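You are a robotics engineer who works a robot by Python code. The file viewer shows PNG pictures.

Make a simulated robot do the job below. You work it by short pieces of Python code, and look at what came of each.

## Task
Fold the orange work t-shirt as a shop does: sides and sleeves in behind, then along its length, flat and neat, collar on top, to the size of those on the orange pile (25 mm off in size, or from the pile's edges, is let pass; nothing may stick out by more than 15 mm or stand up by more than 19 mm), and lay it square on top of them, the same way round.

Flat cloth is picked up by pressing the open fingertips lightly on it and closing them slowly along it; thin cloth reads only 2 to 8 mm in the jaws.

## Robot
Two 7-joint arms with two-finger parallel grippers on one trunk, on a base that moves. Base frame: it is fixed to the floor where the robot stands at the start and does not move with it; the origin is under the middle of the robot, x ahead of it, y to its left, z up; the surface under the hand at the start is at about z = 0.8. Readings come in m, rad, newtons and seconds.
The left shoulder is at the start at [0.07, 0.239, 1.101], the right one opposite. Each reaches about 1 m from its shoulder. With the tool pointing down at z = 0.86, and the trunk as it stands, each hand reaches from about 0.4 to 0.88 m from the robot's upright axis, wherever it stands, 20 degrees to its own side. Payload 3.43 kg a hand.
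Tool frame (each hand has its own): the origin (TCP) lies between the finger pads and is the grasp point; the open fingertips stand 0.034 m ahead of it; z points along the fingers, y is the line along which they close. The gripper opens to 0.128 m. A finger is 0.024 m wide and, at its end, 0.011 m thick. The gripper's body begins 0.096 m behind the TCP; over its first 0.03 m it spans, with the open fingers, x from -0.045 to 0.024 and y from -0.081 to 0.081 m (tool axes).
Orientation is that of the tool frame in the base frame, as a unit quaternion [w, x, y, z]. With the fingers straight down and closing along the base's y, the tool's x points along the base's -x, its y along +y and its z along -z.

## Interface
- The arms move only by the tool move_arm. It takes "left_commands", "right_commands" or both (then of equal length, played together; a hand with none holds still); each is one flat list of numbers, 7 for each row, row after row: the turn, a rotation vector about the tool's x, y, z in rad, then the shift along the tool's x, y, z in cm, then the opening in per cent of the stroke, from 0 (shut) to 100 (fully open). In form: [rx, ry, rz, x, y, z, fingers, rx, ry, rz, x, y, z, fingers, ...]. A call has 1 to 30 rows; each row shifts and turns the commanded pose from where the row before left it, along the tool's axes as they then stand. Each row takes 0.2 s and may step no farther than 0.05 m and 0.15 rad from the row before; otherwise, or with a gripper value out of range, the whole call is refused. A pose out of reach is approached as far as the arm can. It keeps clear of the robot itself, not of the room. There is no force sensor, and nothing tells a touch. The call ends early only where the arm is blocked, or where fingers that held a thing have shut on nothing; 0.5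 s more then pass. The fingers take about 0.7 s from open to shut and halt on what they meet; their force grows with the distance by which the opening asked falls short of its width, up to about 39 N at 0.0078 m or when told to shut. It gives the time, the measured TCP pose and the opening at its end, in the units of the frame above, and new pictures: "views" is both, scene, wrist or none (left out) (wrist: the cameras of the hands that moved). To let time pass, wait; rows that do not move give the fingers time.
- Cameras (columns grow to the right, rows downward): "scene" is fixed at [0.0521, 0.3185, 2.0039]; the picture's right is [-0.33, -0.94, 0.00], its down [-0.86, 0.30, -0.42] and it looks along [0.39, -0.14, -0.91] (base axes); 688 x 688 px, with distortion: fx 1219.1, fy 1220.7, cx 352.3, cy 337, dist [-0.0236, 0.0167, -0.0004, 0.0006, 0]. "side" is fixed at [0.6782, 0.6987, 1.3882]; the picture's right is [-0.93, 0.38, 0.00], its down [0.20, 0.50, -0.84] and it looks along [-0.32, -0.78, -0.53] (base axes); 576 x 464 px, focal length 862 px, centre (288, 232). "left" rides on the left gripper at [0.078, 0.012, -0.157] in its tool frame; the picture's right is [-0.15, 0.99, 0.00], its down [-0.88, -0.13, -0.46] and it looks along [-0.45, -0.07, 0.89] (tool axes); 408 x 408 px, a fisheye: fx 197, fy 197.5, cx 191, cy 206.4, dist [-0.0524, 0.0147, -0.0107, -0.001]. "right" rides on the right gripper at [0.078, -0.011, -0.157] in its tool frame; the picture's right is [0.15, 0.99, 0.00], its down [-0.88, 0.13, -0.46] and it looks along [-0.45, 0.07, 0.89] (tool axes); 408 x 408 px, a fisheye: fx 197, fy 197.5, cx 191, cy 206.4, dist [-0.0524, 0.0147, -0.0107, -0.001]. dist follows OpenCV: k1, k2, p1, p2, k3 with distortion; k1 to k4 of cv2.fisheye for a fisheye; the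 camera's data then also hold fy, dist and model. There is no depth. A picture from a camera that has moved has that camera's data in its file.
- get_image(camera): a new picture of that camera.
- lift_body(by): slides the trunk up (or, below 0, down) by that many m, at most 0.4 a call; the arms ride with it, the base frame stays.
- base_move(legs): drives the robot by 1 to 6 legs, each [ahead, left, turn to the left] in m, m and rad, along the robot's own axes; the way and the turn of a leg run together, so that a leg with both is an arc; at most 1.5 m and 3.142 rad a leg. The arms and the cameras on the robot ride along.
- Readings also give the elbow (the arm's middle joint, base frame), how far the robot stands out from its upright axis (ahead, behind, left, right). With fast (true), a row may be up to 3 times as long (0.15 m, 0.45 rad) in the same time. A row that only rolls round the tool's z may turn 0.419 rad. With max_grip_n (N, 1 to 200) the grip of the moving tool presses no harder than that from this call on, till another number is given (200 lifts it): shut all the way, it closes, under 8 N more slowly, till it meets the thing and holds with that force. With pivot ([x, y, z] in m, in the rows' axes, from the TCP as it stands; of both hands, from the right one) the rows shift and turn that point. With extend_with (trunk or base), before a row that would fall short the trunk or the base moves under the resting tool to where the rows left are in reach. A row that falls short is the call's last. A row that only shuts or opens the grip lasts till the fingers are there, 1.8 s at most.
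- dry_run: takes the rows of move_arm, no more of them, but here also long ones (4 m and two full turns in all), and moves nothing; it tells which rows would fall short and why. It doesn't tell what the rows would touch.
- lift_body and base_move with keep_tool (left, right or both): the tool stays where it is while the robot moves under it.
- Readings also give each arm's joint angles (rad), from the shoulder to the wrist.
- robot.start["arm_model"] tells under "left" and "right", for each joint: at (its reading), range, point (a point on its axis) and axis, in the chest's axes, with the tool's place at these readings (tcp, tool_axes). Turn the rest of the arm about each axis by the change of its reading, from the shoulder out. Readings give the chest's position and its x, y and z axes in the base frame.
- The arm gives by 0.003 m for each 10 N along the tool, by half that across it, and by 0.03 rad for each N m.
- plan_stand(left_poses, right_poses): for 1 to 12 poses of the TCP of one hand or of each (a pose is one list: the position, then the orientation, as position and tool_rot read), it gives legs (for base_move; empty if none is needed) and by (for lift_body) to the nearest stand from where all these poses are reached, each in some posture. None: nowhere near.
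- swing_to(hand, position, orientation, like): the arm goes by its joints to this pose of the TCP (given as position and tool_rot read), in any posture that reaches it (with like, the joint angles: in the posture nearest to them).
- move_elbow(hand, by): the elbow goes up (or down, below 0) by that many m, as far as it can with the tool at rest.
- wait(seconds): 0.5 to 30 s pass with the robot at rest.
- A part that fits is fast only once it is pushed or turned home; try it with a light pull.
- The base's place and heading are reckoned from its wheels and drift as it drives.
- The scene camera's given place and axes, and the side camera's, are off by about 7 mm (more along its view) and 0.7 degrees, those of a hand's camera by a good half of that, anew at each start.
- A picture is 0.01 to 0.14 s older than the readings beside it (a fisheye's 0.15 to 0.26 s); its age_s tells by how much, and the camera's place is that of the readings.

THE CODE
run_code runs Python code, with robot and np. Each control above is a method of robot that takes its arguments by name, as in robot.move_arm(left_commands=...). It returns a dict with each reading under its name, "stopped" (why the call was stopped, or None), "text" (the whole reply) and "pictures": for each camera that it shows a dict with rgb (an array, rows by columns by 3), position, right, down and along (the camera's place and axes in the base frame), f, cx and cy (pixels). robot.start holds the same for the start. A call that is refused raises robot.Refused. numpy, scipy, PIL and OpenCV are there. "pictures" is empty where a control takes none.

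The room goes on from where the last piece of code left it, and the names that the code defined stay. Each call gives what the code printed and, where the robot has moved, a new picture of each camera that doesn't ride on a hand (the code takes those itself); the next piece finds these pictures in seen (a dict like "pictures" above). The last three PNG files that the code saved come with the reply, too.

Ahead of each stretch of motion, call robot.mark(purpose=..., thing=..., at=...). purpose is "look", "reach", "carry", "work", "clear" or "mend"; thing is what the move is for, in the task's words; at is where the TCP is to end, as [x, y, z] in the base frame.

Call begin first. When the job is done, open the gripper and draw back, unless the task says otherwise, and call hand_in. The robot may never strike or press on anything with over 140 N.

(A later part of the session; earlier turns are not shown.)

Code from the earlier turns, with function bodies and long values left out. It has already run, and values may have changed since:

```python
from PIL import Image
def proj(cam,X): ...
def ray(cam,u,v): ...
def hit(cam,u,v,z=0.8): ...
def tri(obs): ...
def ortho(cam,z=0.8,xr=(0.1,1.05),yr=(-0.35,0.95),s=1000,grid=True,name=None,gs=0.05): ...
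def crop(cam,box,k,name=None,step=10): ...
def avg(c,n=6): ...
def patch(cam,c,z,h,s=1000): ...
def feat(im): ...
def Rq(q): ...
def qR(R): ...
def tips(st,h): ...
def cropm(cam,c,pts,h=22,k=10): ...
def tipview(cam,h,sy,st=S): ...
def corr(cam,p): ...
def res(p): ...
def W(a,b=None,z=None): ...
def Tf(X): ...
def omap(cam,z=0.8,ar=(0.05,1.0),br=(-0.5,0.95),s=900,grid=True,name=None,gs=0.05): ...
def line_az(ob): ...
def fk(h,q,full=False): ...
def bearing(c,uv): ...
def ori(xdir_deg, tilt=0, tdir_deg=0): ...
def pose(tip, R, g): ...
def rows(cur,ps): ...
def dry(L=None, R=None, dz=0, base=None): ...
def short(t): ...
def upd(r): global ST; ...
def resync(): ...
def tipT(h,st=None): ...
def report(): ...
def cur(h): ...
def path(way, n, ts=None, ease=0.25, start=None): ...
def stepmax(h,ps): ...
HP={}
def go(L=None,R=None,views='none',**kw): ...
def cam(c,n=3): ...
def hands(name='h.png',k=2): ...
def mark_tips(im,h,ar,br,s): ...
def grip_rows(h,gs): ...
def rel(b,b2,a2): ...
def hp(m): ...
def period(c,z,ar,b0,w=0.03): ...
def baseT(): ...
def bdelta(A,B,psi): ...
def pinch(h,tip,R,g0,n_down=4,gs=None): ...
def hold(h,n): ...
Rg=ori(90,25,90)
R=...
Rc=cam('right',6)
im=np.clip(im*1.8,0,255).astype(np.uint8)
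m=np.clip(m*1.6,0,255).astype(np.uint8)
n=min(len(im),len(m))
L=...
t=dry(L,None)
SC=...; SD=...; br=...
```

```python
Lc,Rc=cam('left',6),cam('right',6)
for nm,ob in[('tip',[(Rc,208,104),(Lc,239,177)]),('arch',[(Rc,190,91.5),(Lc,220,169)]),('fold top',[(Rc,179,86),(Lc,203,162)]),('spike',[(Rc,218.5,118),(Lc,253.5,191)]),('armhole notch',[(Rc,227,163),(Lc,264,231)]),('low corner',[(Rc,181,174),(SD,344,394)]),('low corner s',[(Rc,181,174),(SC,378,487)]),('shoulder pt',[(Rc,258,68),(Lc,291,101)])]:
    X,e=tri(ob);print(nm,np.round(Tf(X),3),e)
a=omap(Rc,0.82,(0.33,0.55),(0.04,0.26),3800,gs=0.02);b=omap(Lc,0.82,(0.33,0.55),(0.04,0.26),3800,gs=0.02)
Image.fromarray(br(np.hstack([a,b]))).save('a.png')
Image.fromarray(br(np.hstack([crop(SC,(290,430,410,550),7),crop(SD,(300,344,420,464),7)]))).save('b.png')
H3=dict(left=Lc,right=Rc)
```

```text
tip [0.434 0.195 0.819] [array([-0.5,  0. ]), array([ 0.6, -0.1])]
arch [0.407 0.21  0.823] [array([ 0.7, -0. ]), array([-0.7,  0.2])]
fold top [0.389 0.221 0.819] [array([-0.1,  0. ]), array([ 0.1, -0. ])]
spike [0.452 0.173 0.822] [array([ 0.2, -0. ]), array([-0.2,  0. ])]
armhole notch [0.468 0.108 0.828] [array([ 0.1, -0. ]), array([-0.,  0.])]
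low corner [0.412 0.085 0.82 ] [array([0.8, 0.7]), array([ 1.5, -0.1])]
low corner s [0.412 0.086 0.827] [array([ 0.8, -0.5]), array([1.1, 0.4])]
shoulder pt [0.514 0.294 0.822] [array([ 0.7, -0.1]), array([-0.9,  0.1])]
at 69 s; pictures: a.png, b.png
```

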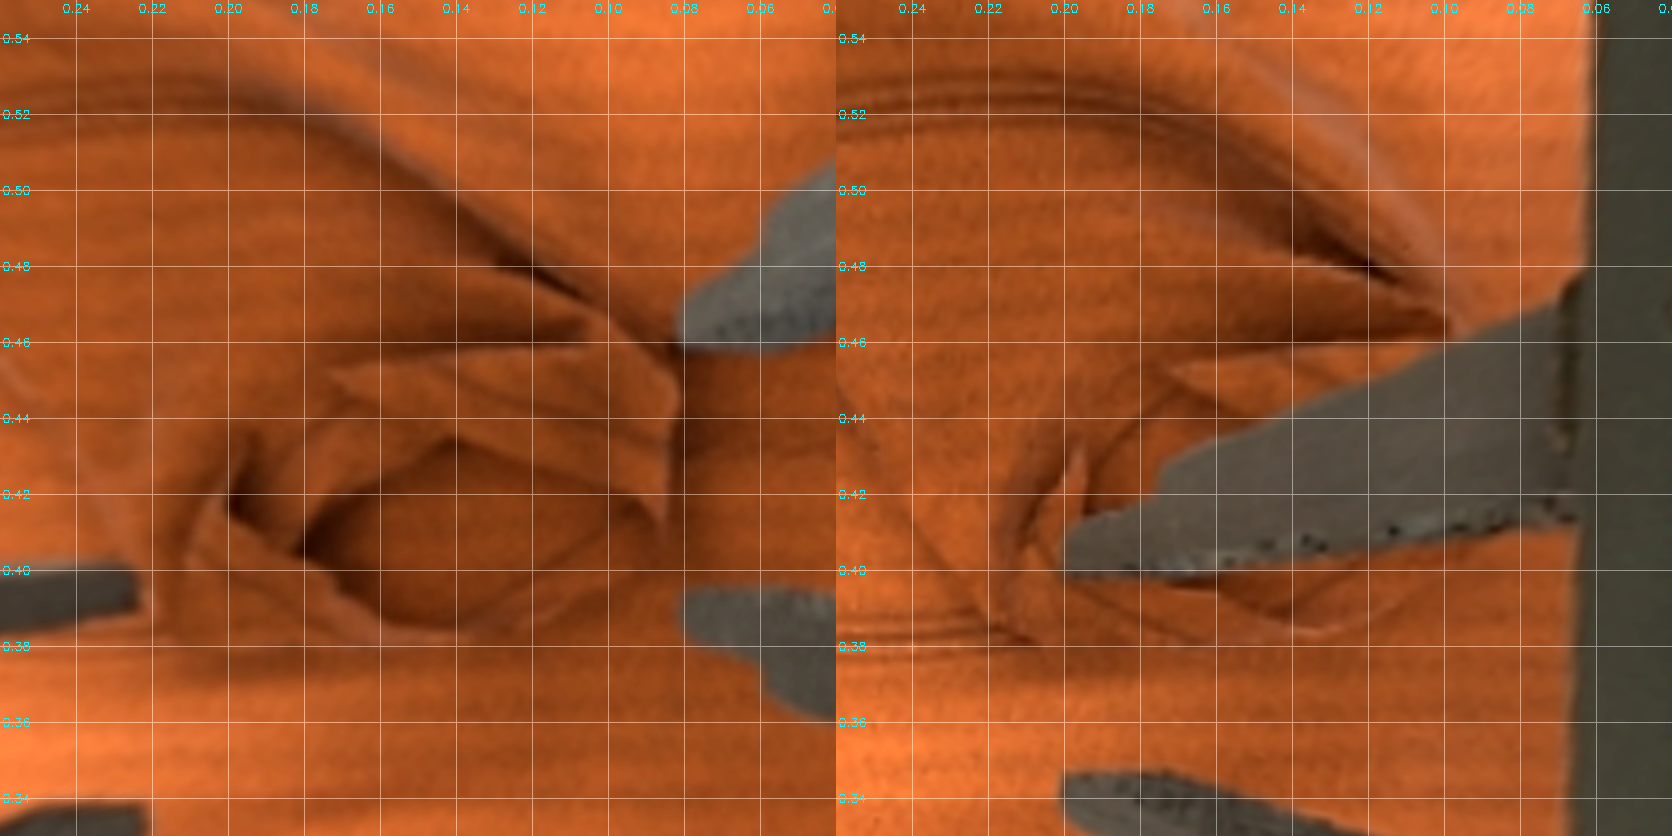

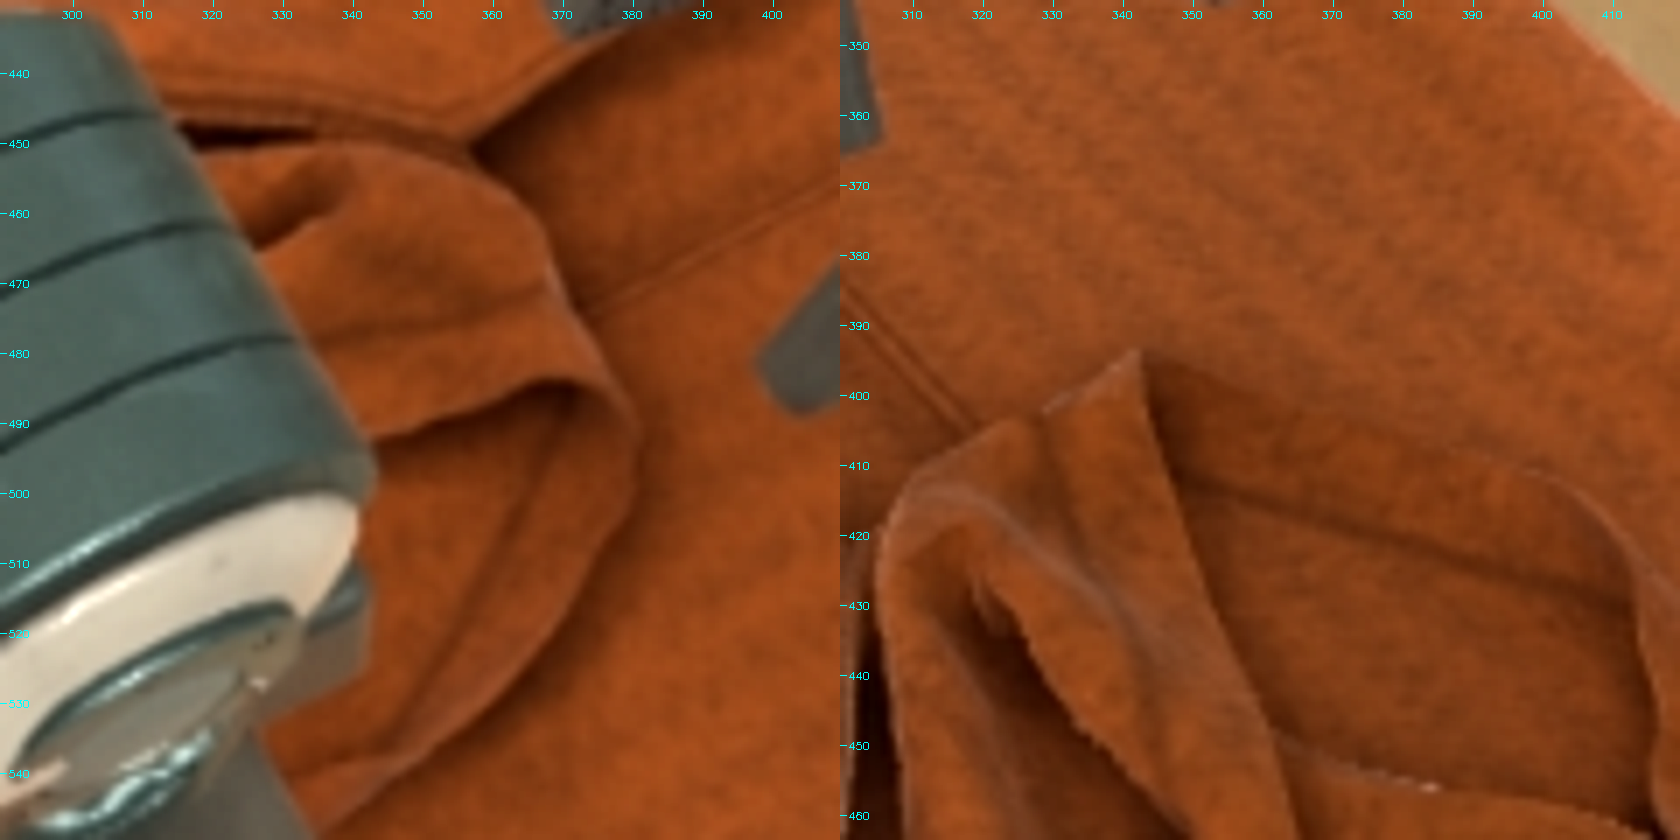

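```python
RL=ori(180,10,180);RR=ori(180,40,90)
L=path([cur('left'),((0.41,0.202,0.862),ori(160,8,180),0.036),((0.419,0.201,0.838),RL,0.034)],14,ts=[0,7,10],ease=0.15)
R=path([cur('right'),((0.422,0.068,0.865),ori(160,36,90),0.04),((0.421,0.078,0.842),RR,0.036)],14,ts=[0,7,10],ease=0.15)
print(stepmax('left',L),stepmax('right',R))
Lx=[pose((0.417,0.2,0.816),RL,0.03),pose((0.47,0.2,1.0),ori(180,5),0),pose((0.40,0.2,0.9),ori(180,8),0),pose((0.362,0.197,0.816),ori(180,10),0)]
Rx=[pose((0.42,0.104,0.816),RR,0.03),pose((0.507,0.082,0.93),RR,0),pose((0.47,0.082,0.88),RR,0),pose((0.44,0.082,0.816),RR,0)]
t=dry(L+Lx,R+Rx);print(t)
```

```text
(np.float64(0.143), np.float64(0.82)) (np.float64(0.143), np.float64(0.84))
every row is in reach
at 69 s; pictures: scene, side
```

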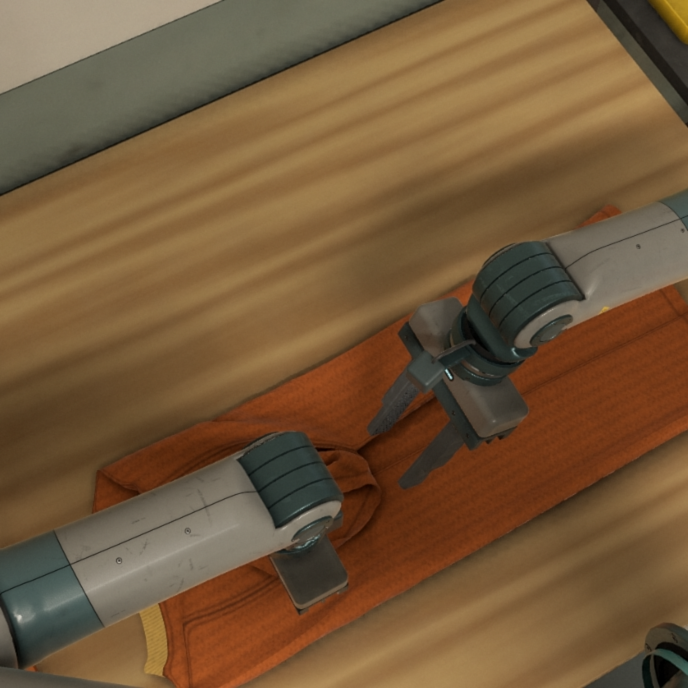

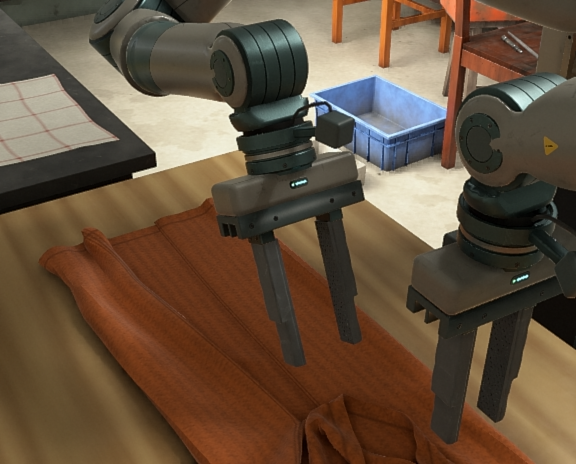

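```python
robot.mark(purpose='mend',thing='sleeve of the orange work t-shirt',at=[float(v) for v in L[-1][0]])
go(L,R);hands()
Image.fromarray(br(np.hstack([crop(HP['left'],(120,110,270,260),6),crop(HP['right'],(140,110,290,260),6)]))).save('a.png')
```

```text
t 72.3 stopped None base [0.0085, -0.0778, 0.165] chest [0.0134, -0.0738, 1.3023]
left tip [0.4182 0.2004 0.8373] err mm [-0.8 -0.6 -0.7] rot [0.003 0.    0.001] w 0.0348 q [ 1.39  0.92 -1.95  2.1   1.37 -1.25  1.22] elb [0.34 0.48 1.24]
right tip [0.4208 0.0772 0.8422] err mm [-0.2 -0.8  0.2] rot [ 0.    -0.001  0.002] w 0.0381 q [ 1.04  0.35 -1.69  1.97 -2.24  0.81 -1.44] elb [ 0.42 -0.43  1.09]
at 72 s; pictures: scene, side, h.png, a.png
```

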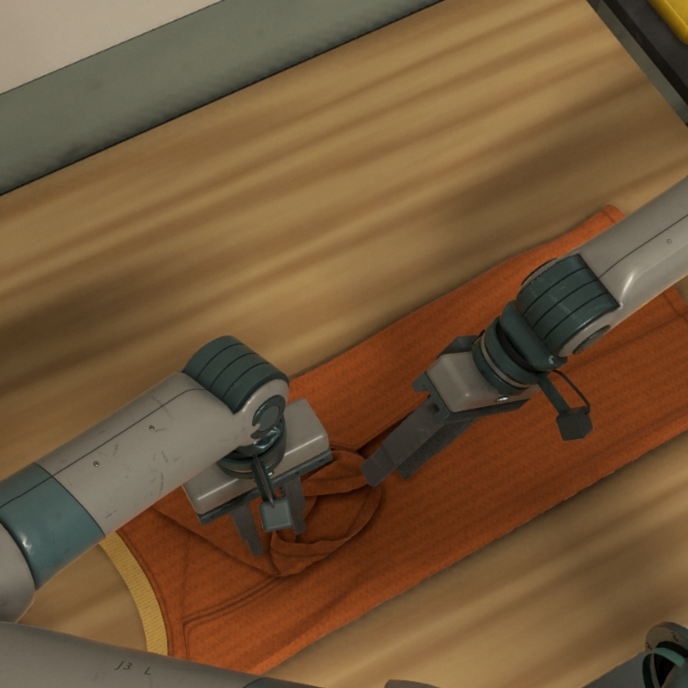

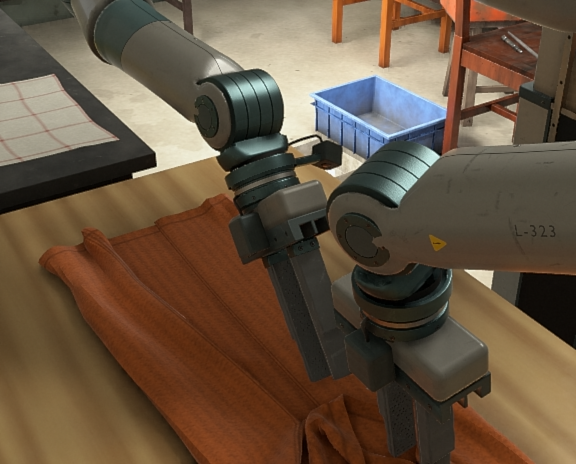

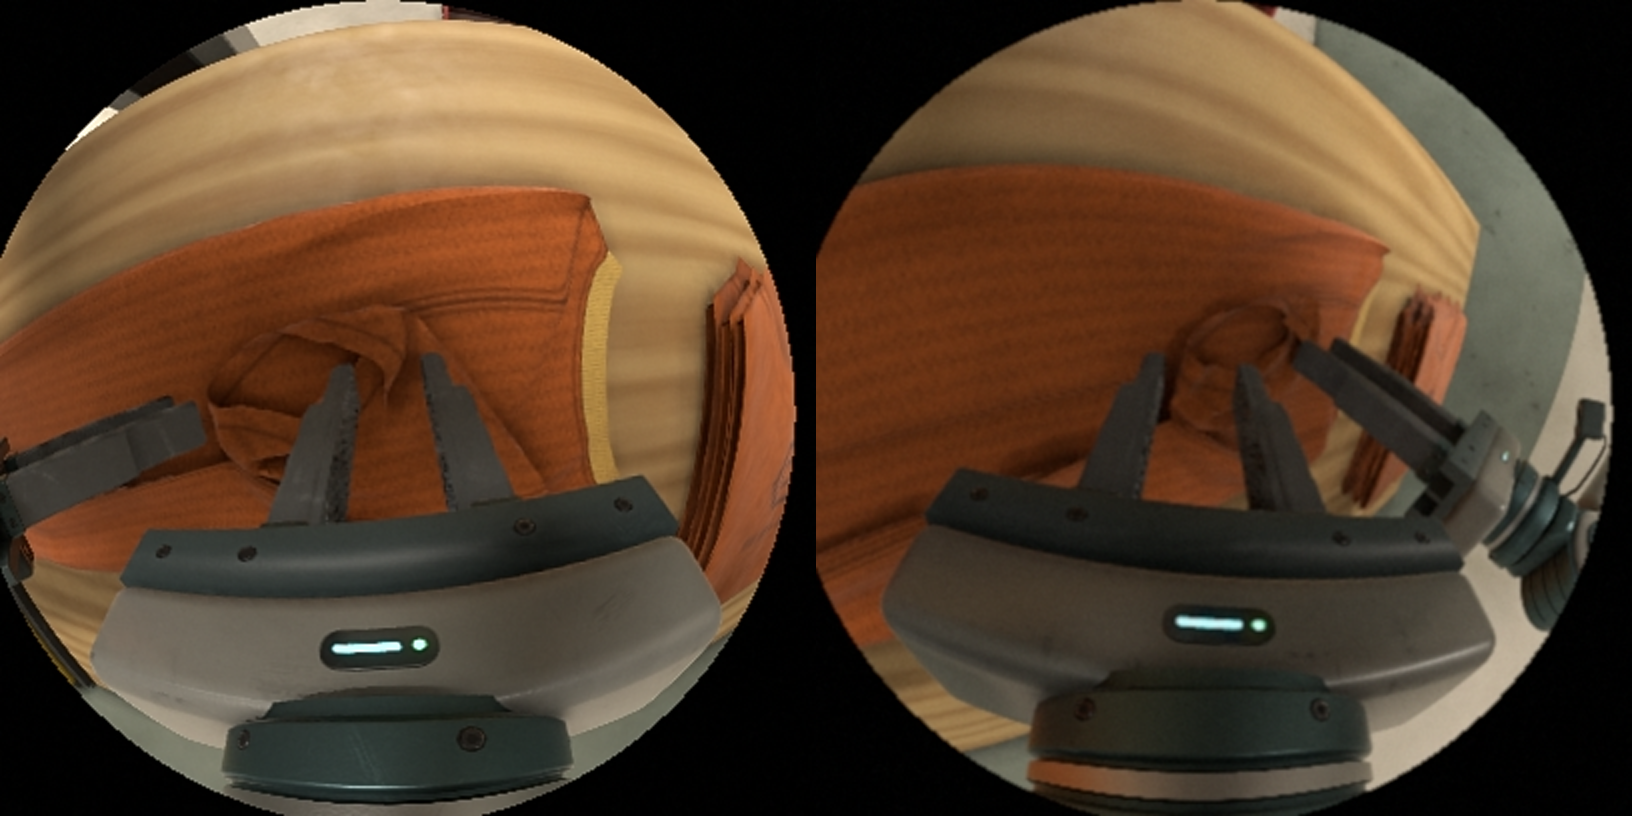

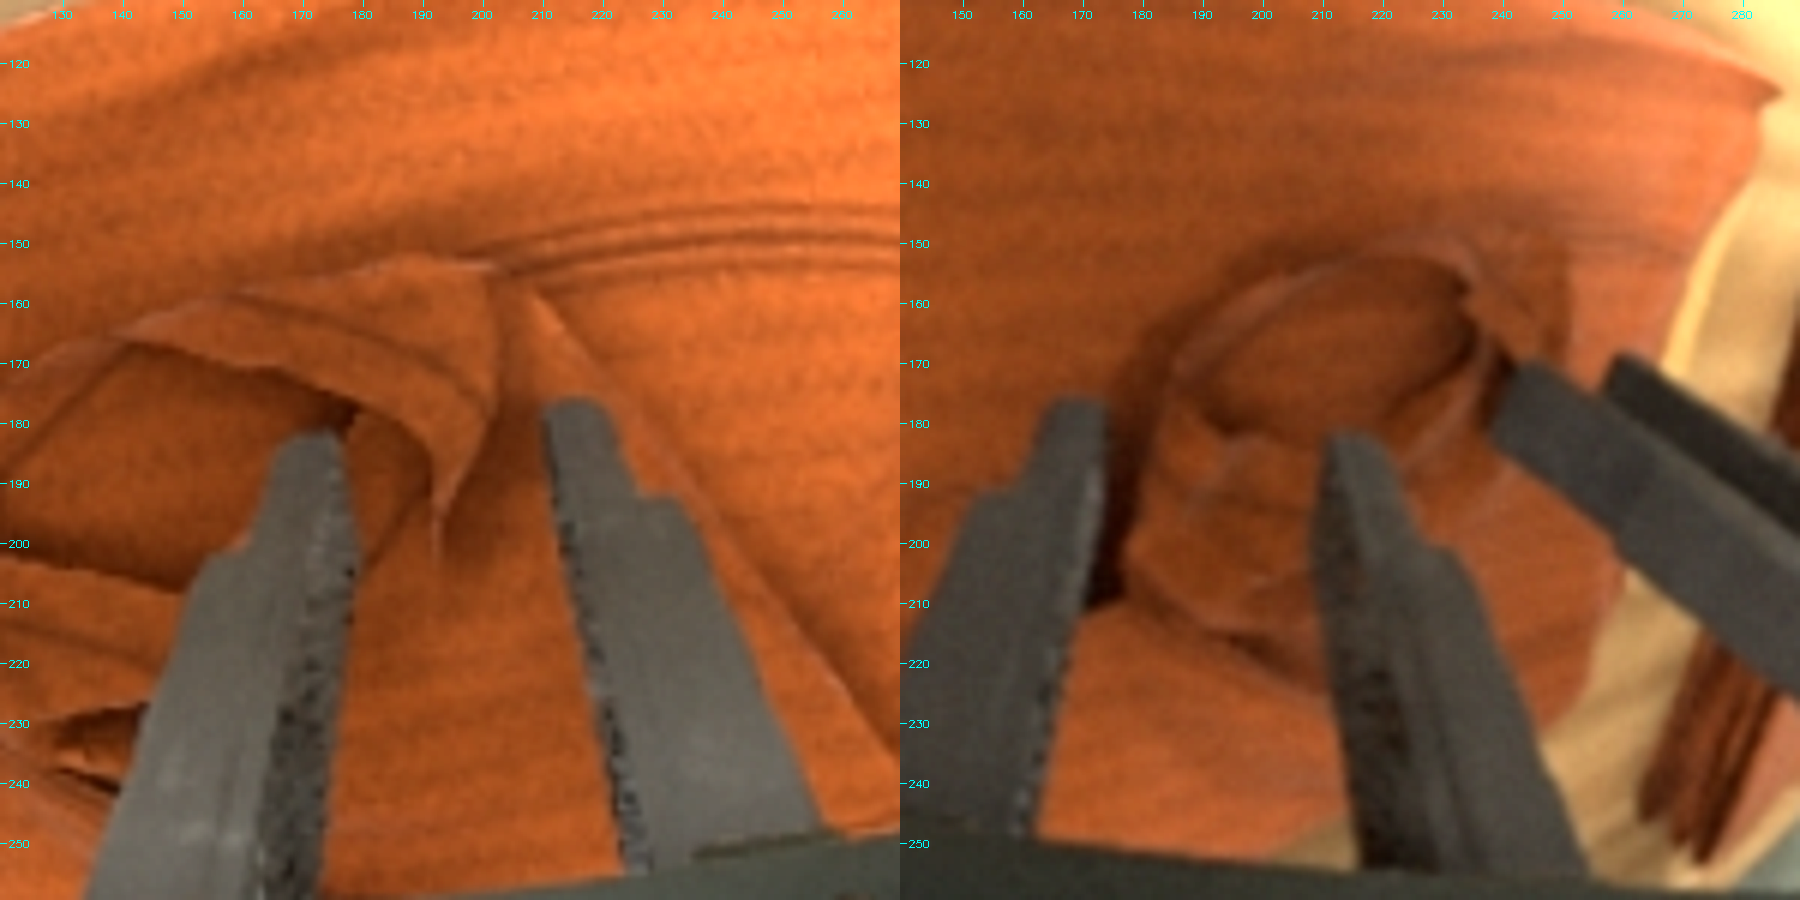

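```python
print(Tf(tri([(HP['left'],192.5,203),(H3['right'],208,104),(H3['left'],239,177)])[0]),Tf(tri([(HP['left'],201.5,177),(H3['right'],189,92),(H3['left'],220,169)])[0]))
L=path([cur('left'),((0.4175,0.2005,0.8155),RL,0.034)],4,ease=0.5)+[pose((0.4175,0.2005,0.8155),RL,g) for g in(0.028,0.022,0.016,0.010,0,0)]
R=path([cur('right'),((0.421,0.084,0.8255),RR,0.036)],4,ease=0.5)+[pose((0.421,0.084+(0.036-g)*0.56,0.8255-(0.036-g)*0.3),RR,g) for g in(0.030,0.023,0.016,0.010,0,0)]
go(L,R);hands()
Image.fromarray(br(np.hstack([crop(HP['left'],(90,110,270,260),5),crop(HP['right'],(130,110,310,260),5)]))).save('a.png')
```

```text
[0.43522807 0.1949984  0.81952643] [0.40724581 0.20970135 0.82270115]
t 74.6 stopped None base [0.0085, -0.0778, 0.165] chest [0.0133, -0.0735, 1.3023]
left tip [0.4167 0.2007 0.8148] err mm [-0.7  0.3 -0.7] rot [-0.001  0.004  0.001] w 0.0022 q [ 1.35  0.91 -1.95  2.07  1.33 -1.22  1.21] elb [0.34 0.48 1.23]
right tip [0.4213 0.1035 0.8155] err mm [ 0.3 -0.7  0.8] rot [ 0.001  0.004 -0.   ] w 0.0022 q [ 1.    0.29 -1.7   1.87 -2.25  0.78 -1.46] elb [ 0.42 -0.41  1.07]
at 75 s; pictures: scene, side, h.png, a.png
```

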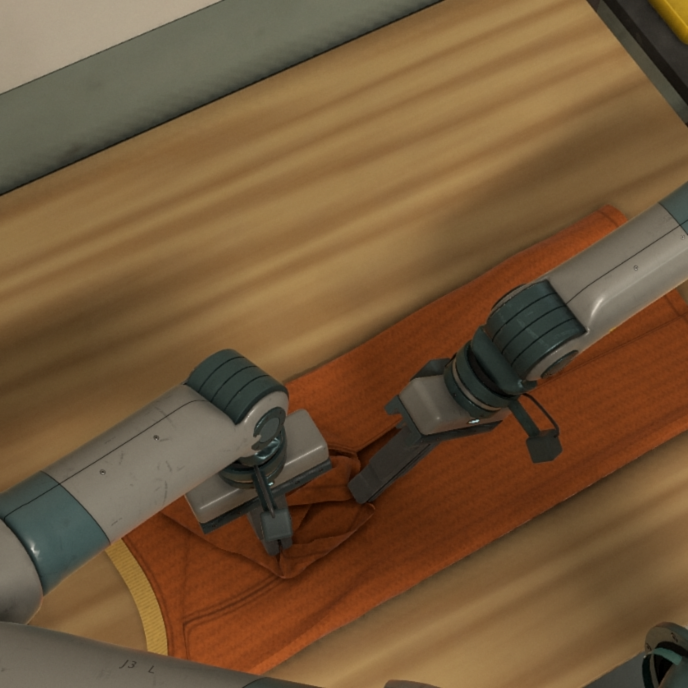

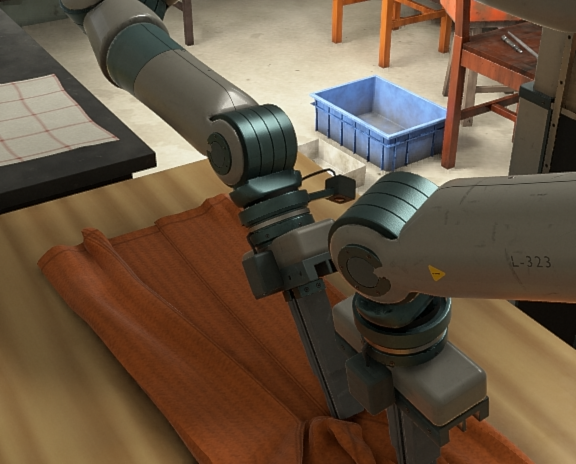

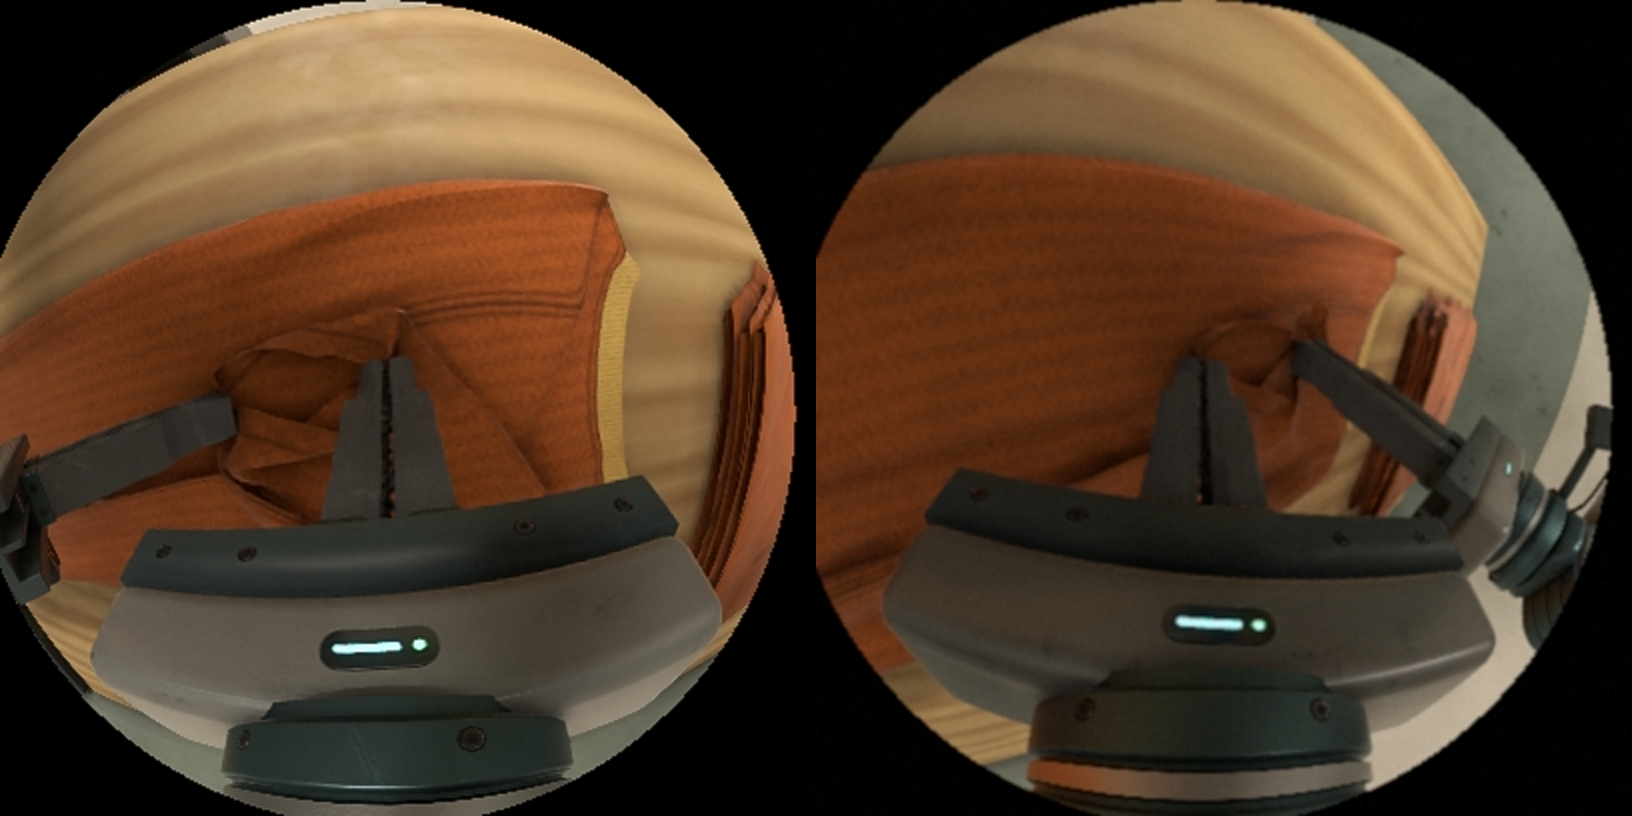

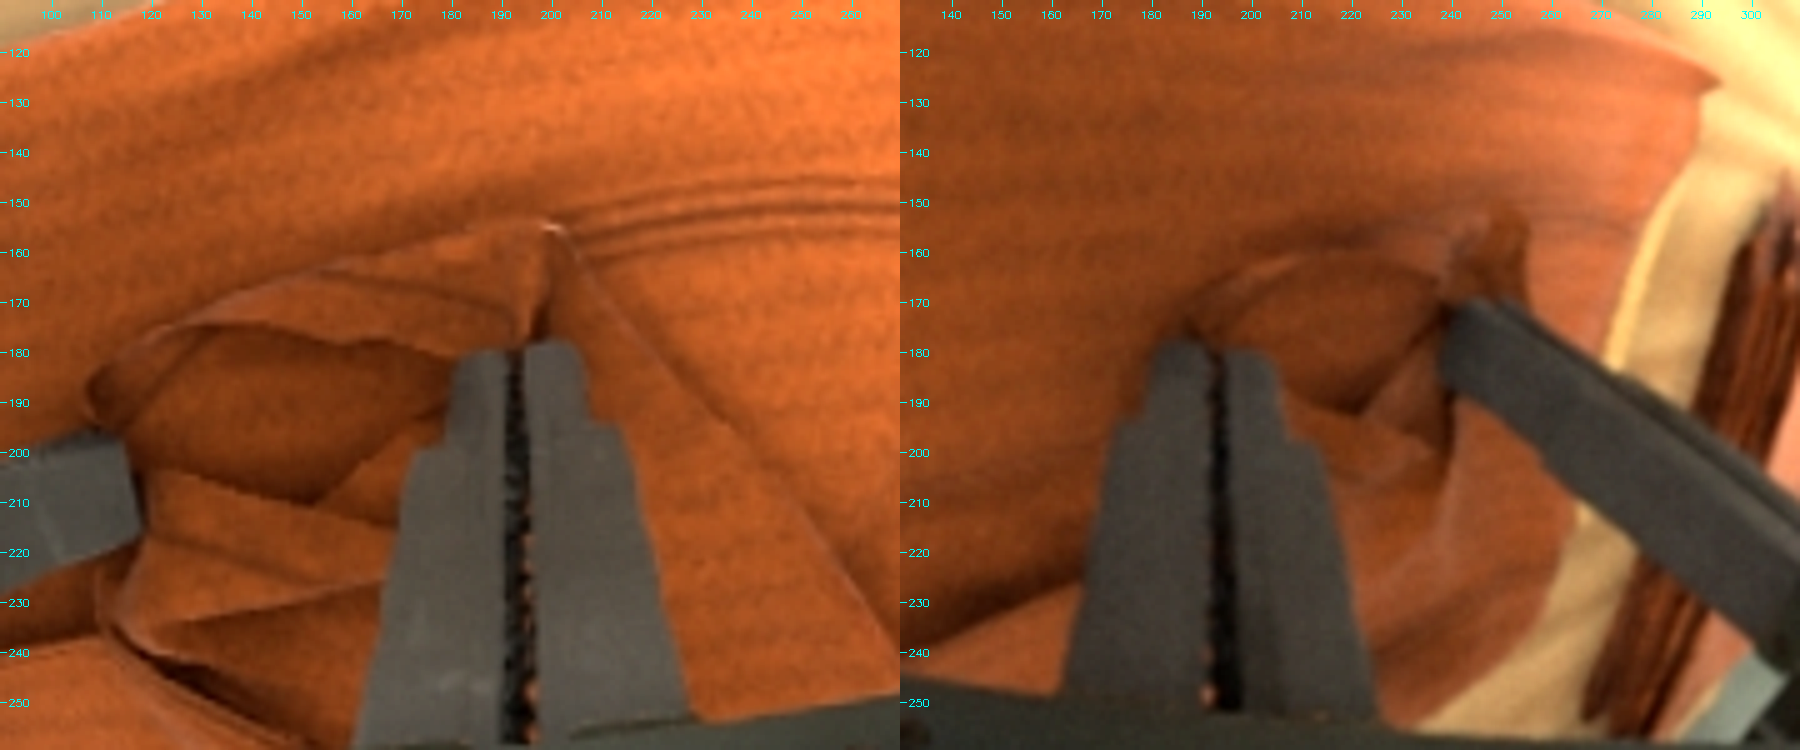

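```python
L=path([cur('left'),((0.422,0.202,0.89),ori(180,6,180),0),((0.457,0.203,0.978),ori(180,5),0)],12,ease=0.25)
R=path([cur('right'),((0.448,0.098,0.872),RR,0),((0.497,0.089,0.925),RR,0)],12,ease=0.25)
t=dry(L,R);print(t)
if t.startswith('every'):
    robot.mark(purpose='mend',thing='sleeve of the orange work t-shirt',at=[float(v) for v in L[-1][0]])
    go(L,R);hands()
    SC=cam('scene');omap(SC,0.81,(0.25,0.65),(-0.4,0.45),1600,name='a.png')
```

```text
every row is in reach
t 77.9 stopped None base [0.0085, -0.0778, 0.165] chest [0.0135, -0.0735, 1.3023]
left tip [0.4562 0.2025 0.9773] err mm [-0.7 -0.6 -0.7] rot [0.003 0.003 0.003] w 0.0022 q [ 1.63  1.02 -1.82  2.34  1.36 -1.39  1.34] elb [0.32 0.51 1.31]
right tip [0.4971 0.088  0.9257] err mm [ 0.2 -1.   0.7] rot [0.001 0.003 0.002] w 0.0022 q [ 1.24  0.33 -1.62  1.87 -1.91  0.82 -1.59] elb [ 0.46 -0.42  1.16]
at 78 s; pictures: scene, side, h.png, a.png
```

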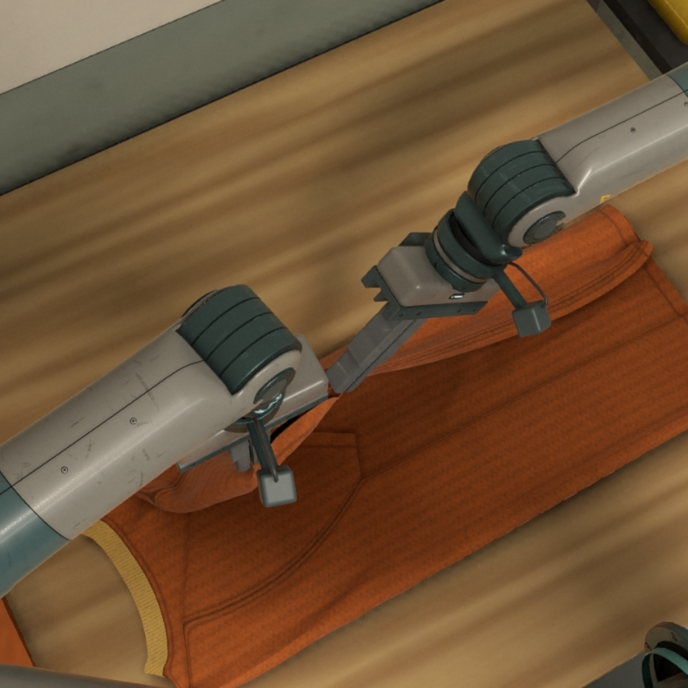

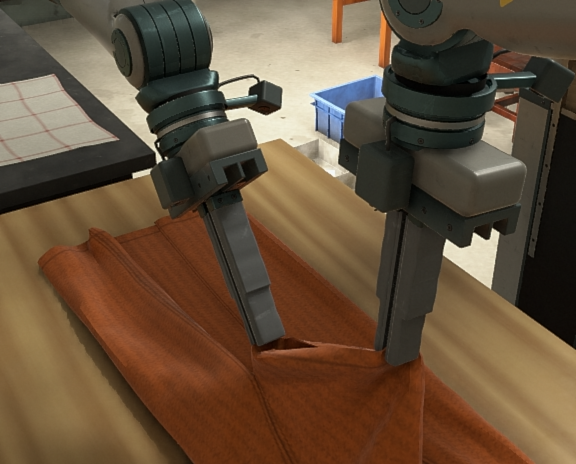

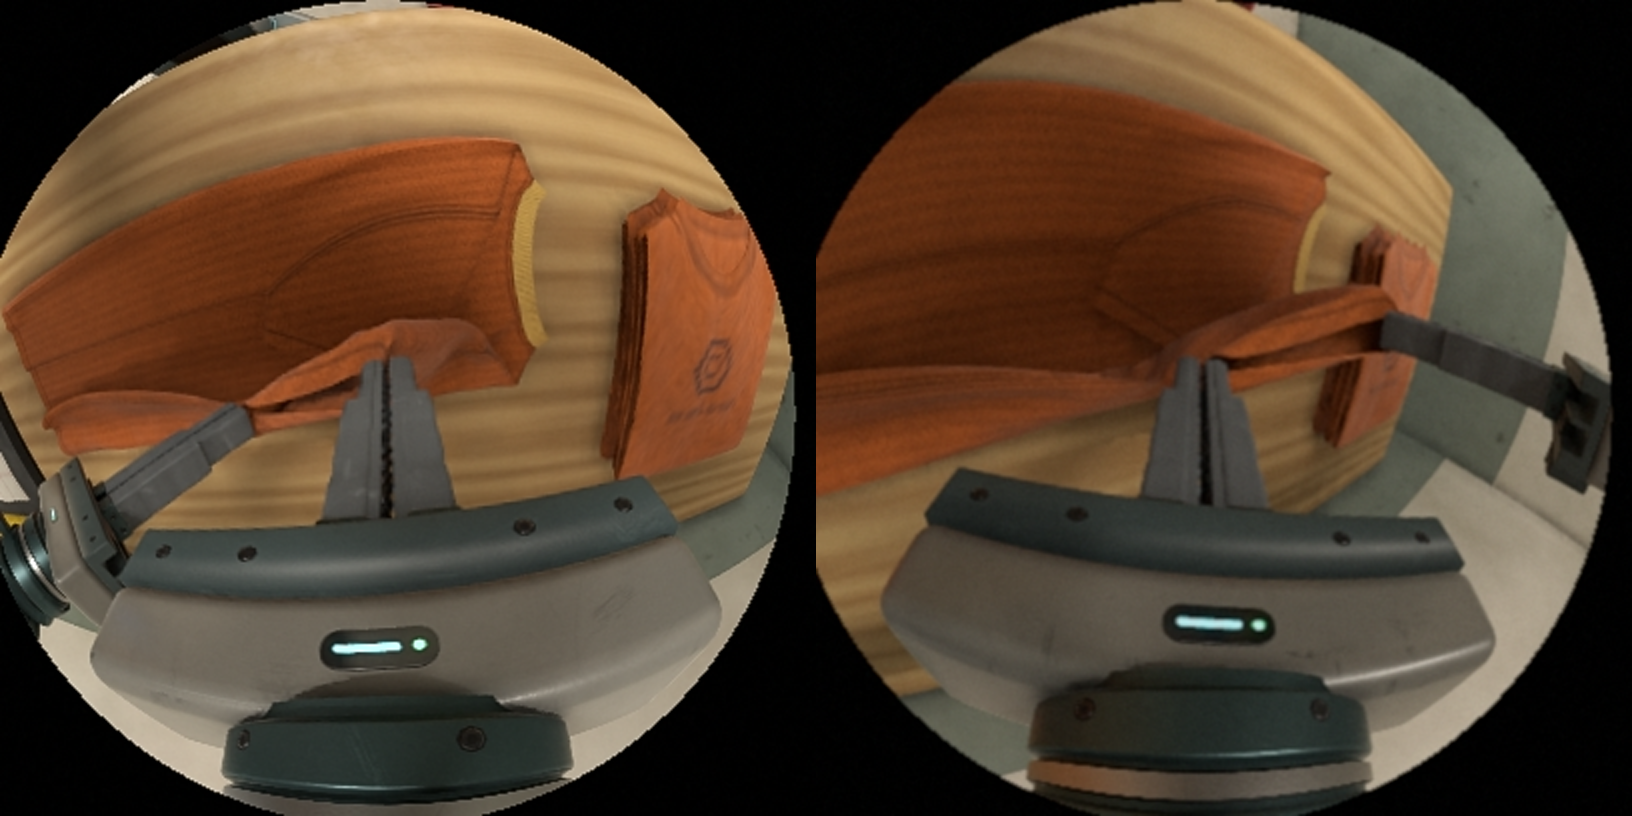

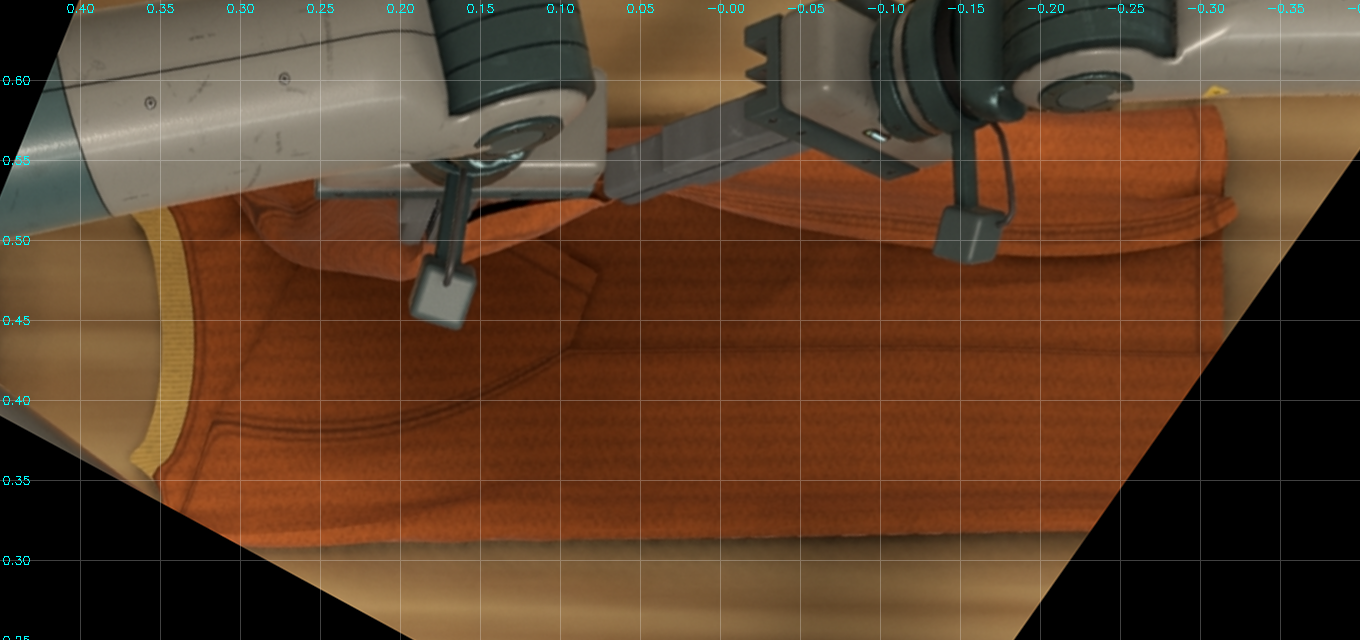

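```python
L=path([cur('left'),((0.415,0.201,0.943),ori(180,6),0),((0.383,0.199,0.885),ori(180,8),0),((0.37,0.198,0.826),ori(180,12),0)],14,ease=0.25)
R=path([cur('right'),((0.478,0.089,0.898),RR,0),((0.463,0.089,0.862),RR,0),((0.456,0.088,0.824),RR,0)],14,ease=0.25)
t=dry(L,R);print(t)
if t.startswith('every'):
    robot.mark(purpose='mend',thing='sleeve of the orange work t-shirt',at=[float(v) for v in L[-1][0]])
    go(L,R);hands()
    SC=cam('scene');omap(SC,0.81,(0.25,0.65),(-0.4,0.45),1600,name='a.png')
```

```text
every row is in reach
t 81.5 stopped None base [0.0085, -0.0778, 0.165] chest [0.013, -0.0737, 1.3015]
left tip [0.3696 0.1969 0.8256] err mm [-0.5 -1.1 -0.5] rot [ 0.    -0.002  0.001] w 0.0022 q [ 1.22  1.02 -2.02  2.48  0.63 -1.31  1.66] elb [0.29 0.51 1.2 ]
right tip [0.4556 0.0871 0.8246] err mm [-0.3 -1.   0.6] rot [0.001 0.003 0.002] w 0.0022 q [ 1.06  0.32 -1.69  1.83 -2.12  0.74 -1.56] elb [ 0.43 -0.42  1.09]
at 82 s; pictures: scene, side, h.png, a.png
```

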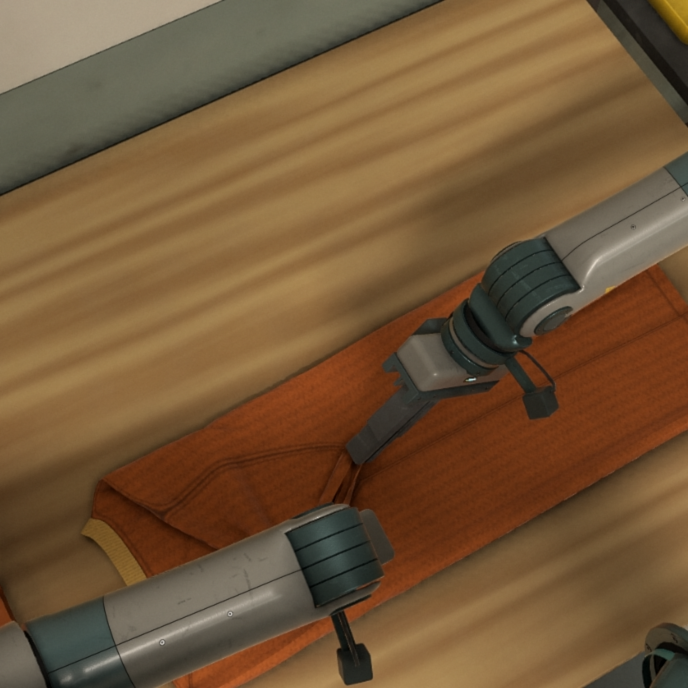

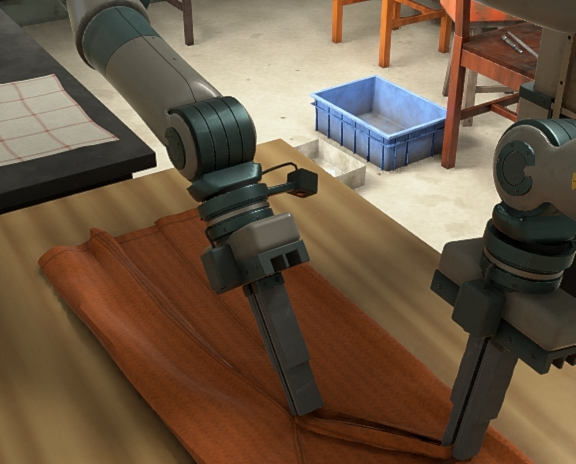

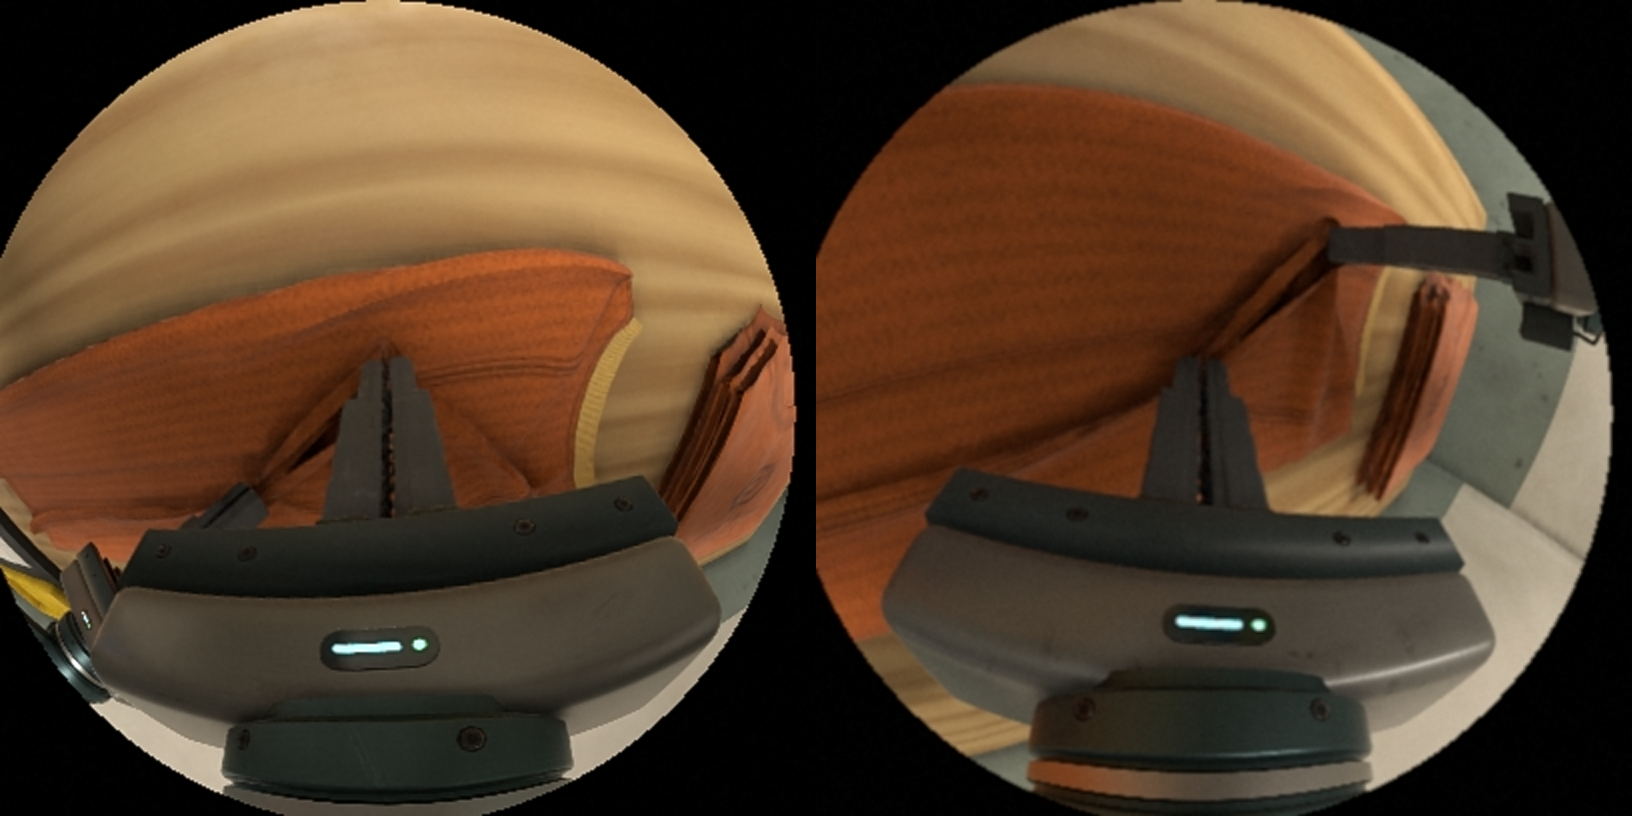

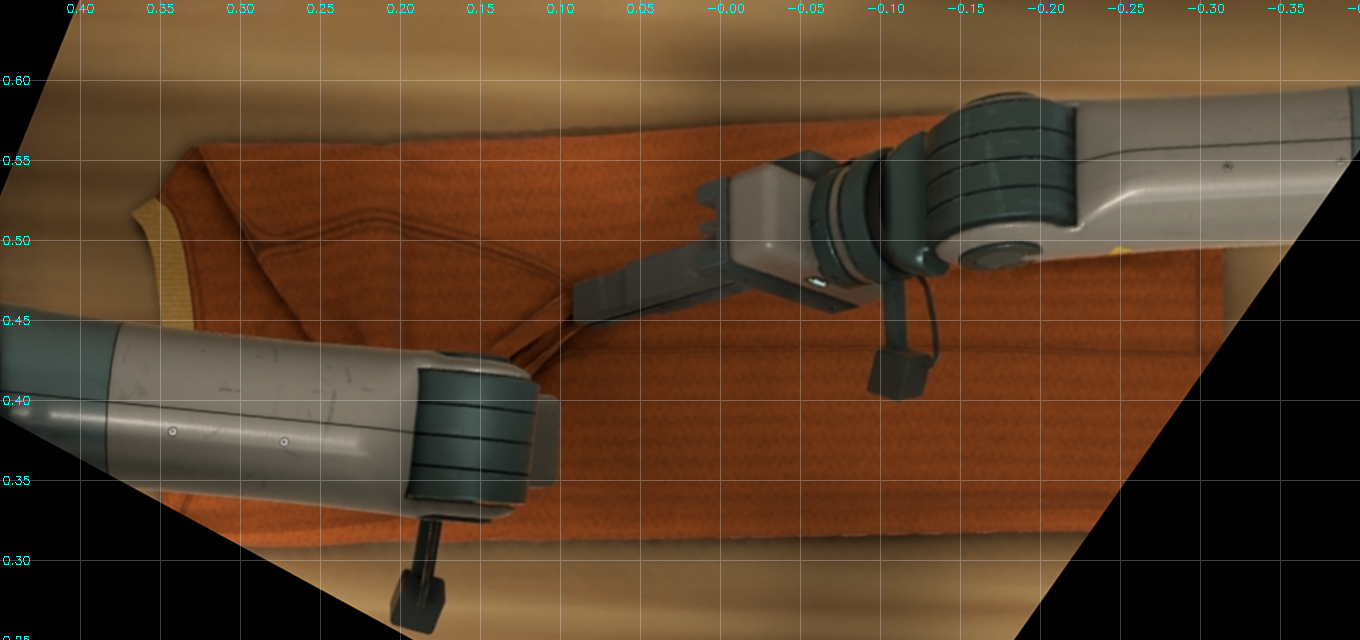

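```python
lw=[(0.387,0.872,8),(0.44,0.938,5),(0.51,0.972,5),(0.572,0.972,5)]
rw=[(0.465,0.853),(0.497,0.888),(0.538,0.903),(0.577,0.902)]
ts=[0,0.7,1.8,2.9,4]
L=path([cur('left')]+[((a,0.199,z),ori(180,t),0) for a,z,t in lw],13,ts=ts)
R=path([cur('right')]+[((a,0.088,z),RR,0) for a,z in rw],13,ts=ts)
lw2=[(0.505,0.956,8),(0.448,0.908,13),(0.42,0.853,17),(0.412,0.824,19)]
rw2=[(0.536,0.893),(0.504,0.867),(0.49,0.838),(0.486,0.822)]
ts=[0,1.1,2.2,3.2,3.8]
L+=path([((0.572,0.199,0.972),ori(180,5),0)]+[((a,0.199,z),ori(180,t),0) for a,z,t in lw2],14,ts=ts)
R+=path([((0.577,0.088,0.902),RR,0)]+[((a,0.088,z),RR,0) for a,z in rw2],14,ts=ts)
t=dry(L,R);print(t)
if t.startswith('every'):
    robot.mark(purpose='mend',thing='sleeve of the orange work t-shirt',at=[float(v) for v in L[-1][0]])
    go(L,R);hands()
    SC=cam('scene');omap(SC,0.81,(0.25,0.65),(-0.4,0.45),1600,name='a.png')
```

```text
every row is in reach
t 87.6 stopped None base [0.0085, -0.0778, 0.165] chest [0.0131, -0.0736, 1.3027]
left tip [0.4113 0.1986 0.8237] err mm [-0.6 -0.4 -0.2] rot [-0.002  0.003  0.002] w 0.0022 q [ 1.22  1.01 -2.02  2.43  0.51 -1.28  1.68] elb [0.3  0.51 1.2 ]
right tip [0.4865 0.0873 0.8229] err mm [ 0.6 -0.8  0.9] rot [0.001 0.003 0.002] w 0.0022 q [ 1.09  0.31 -1.7   1.74 -2.02  0.7  -1.67] elb [ 0.43 -0.41  1.1 ]
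at 89 s; pictures: scene, side, h.png, a.png
```

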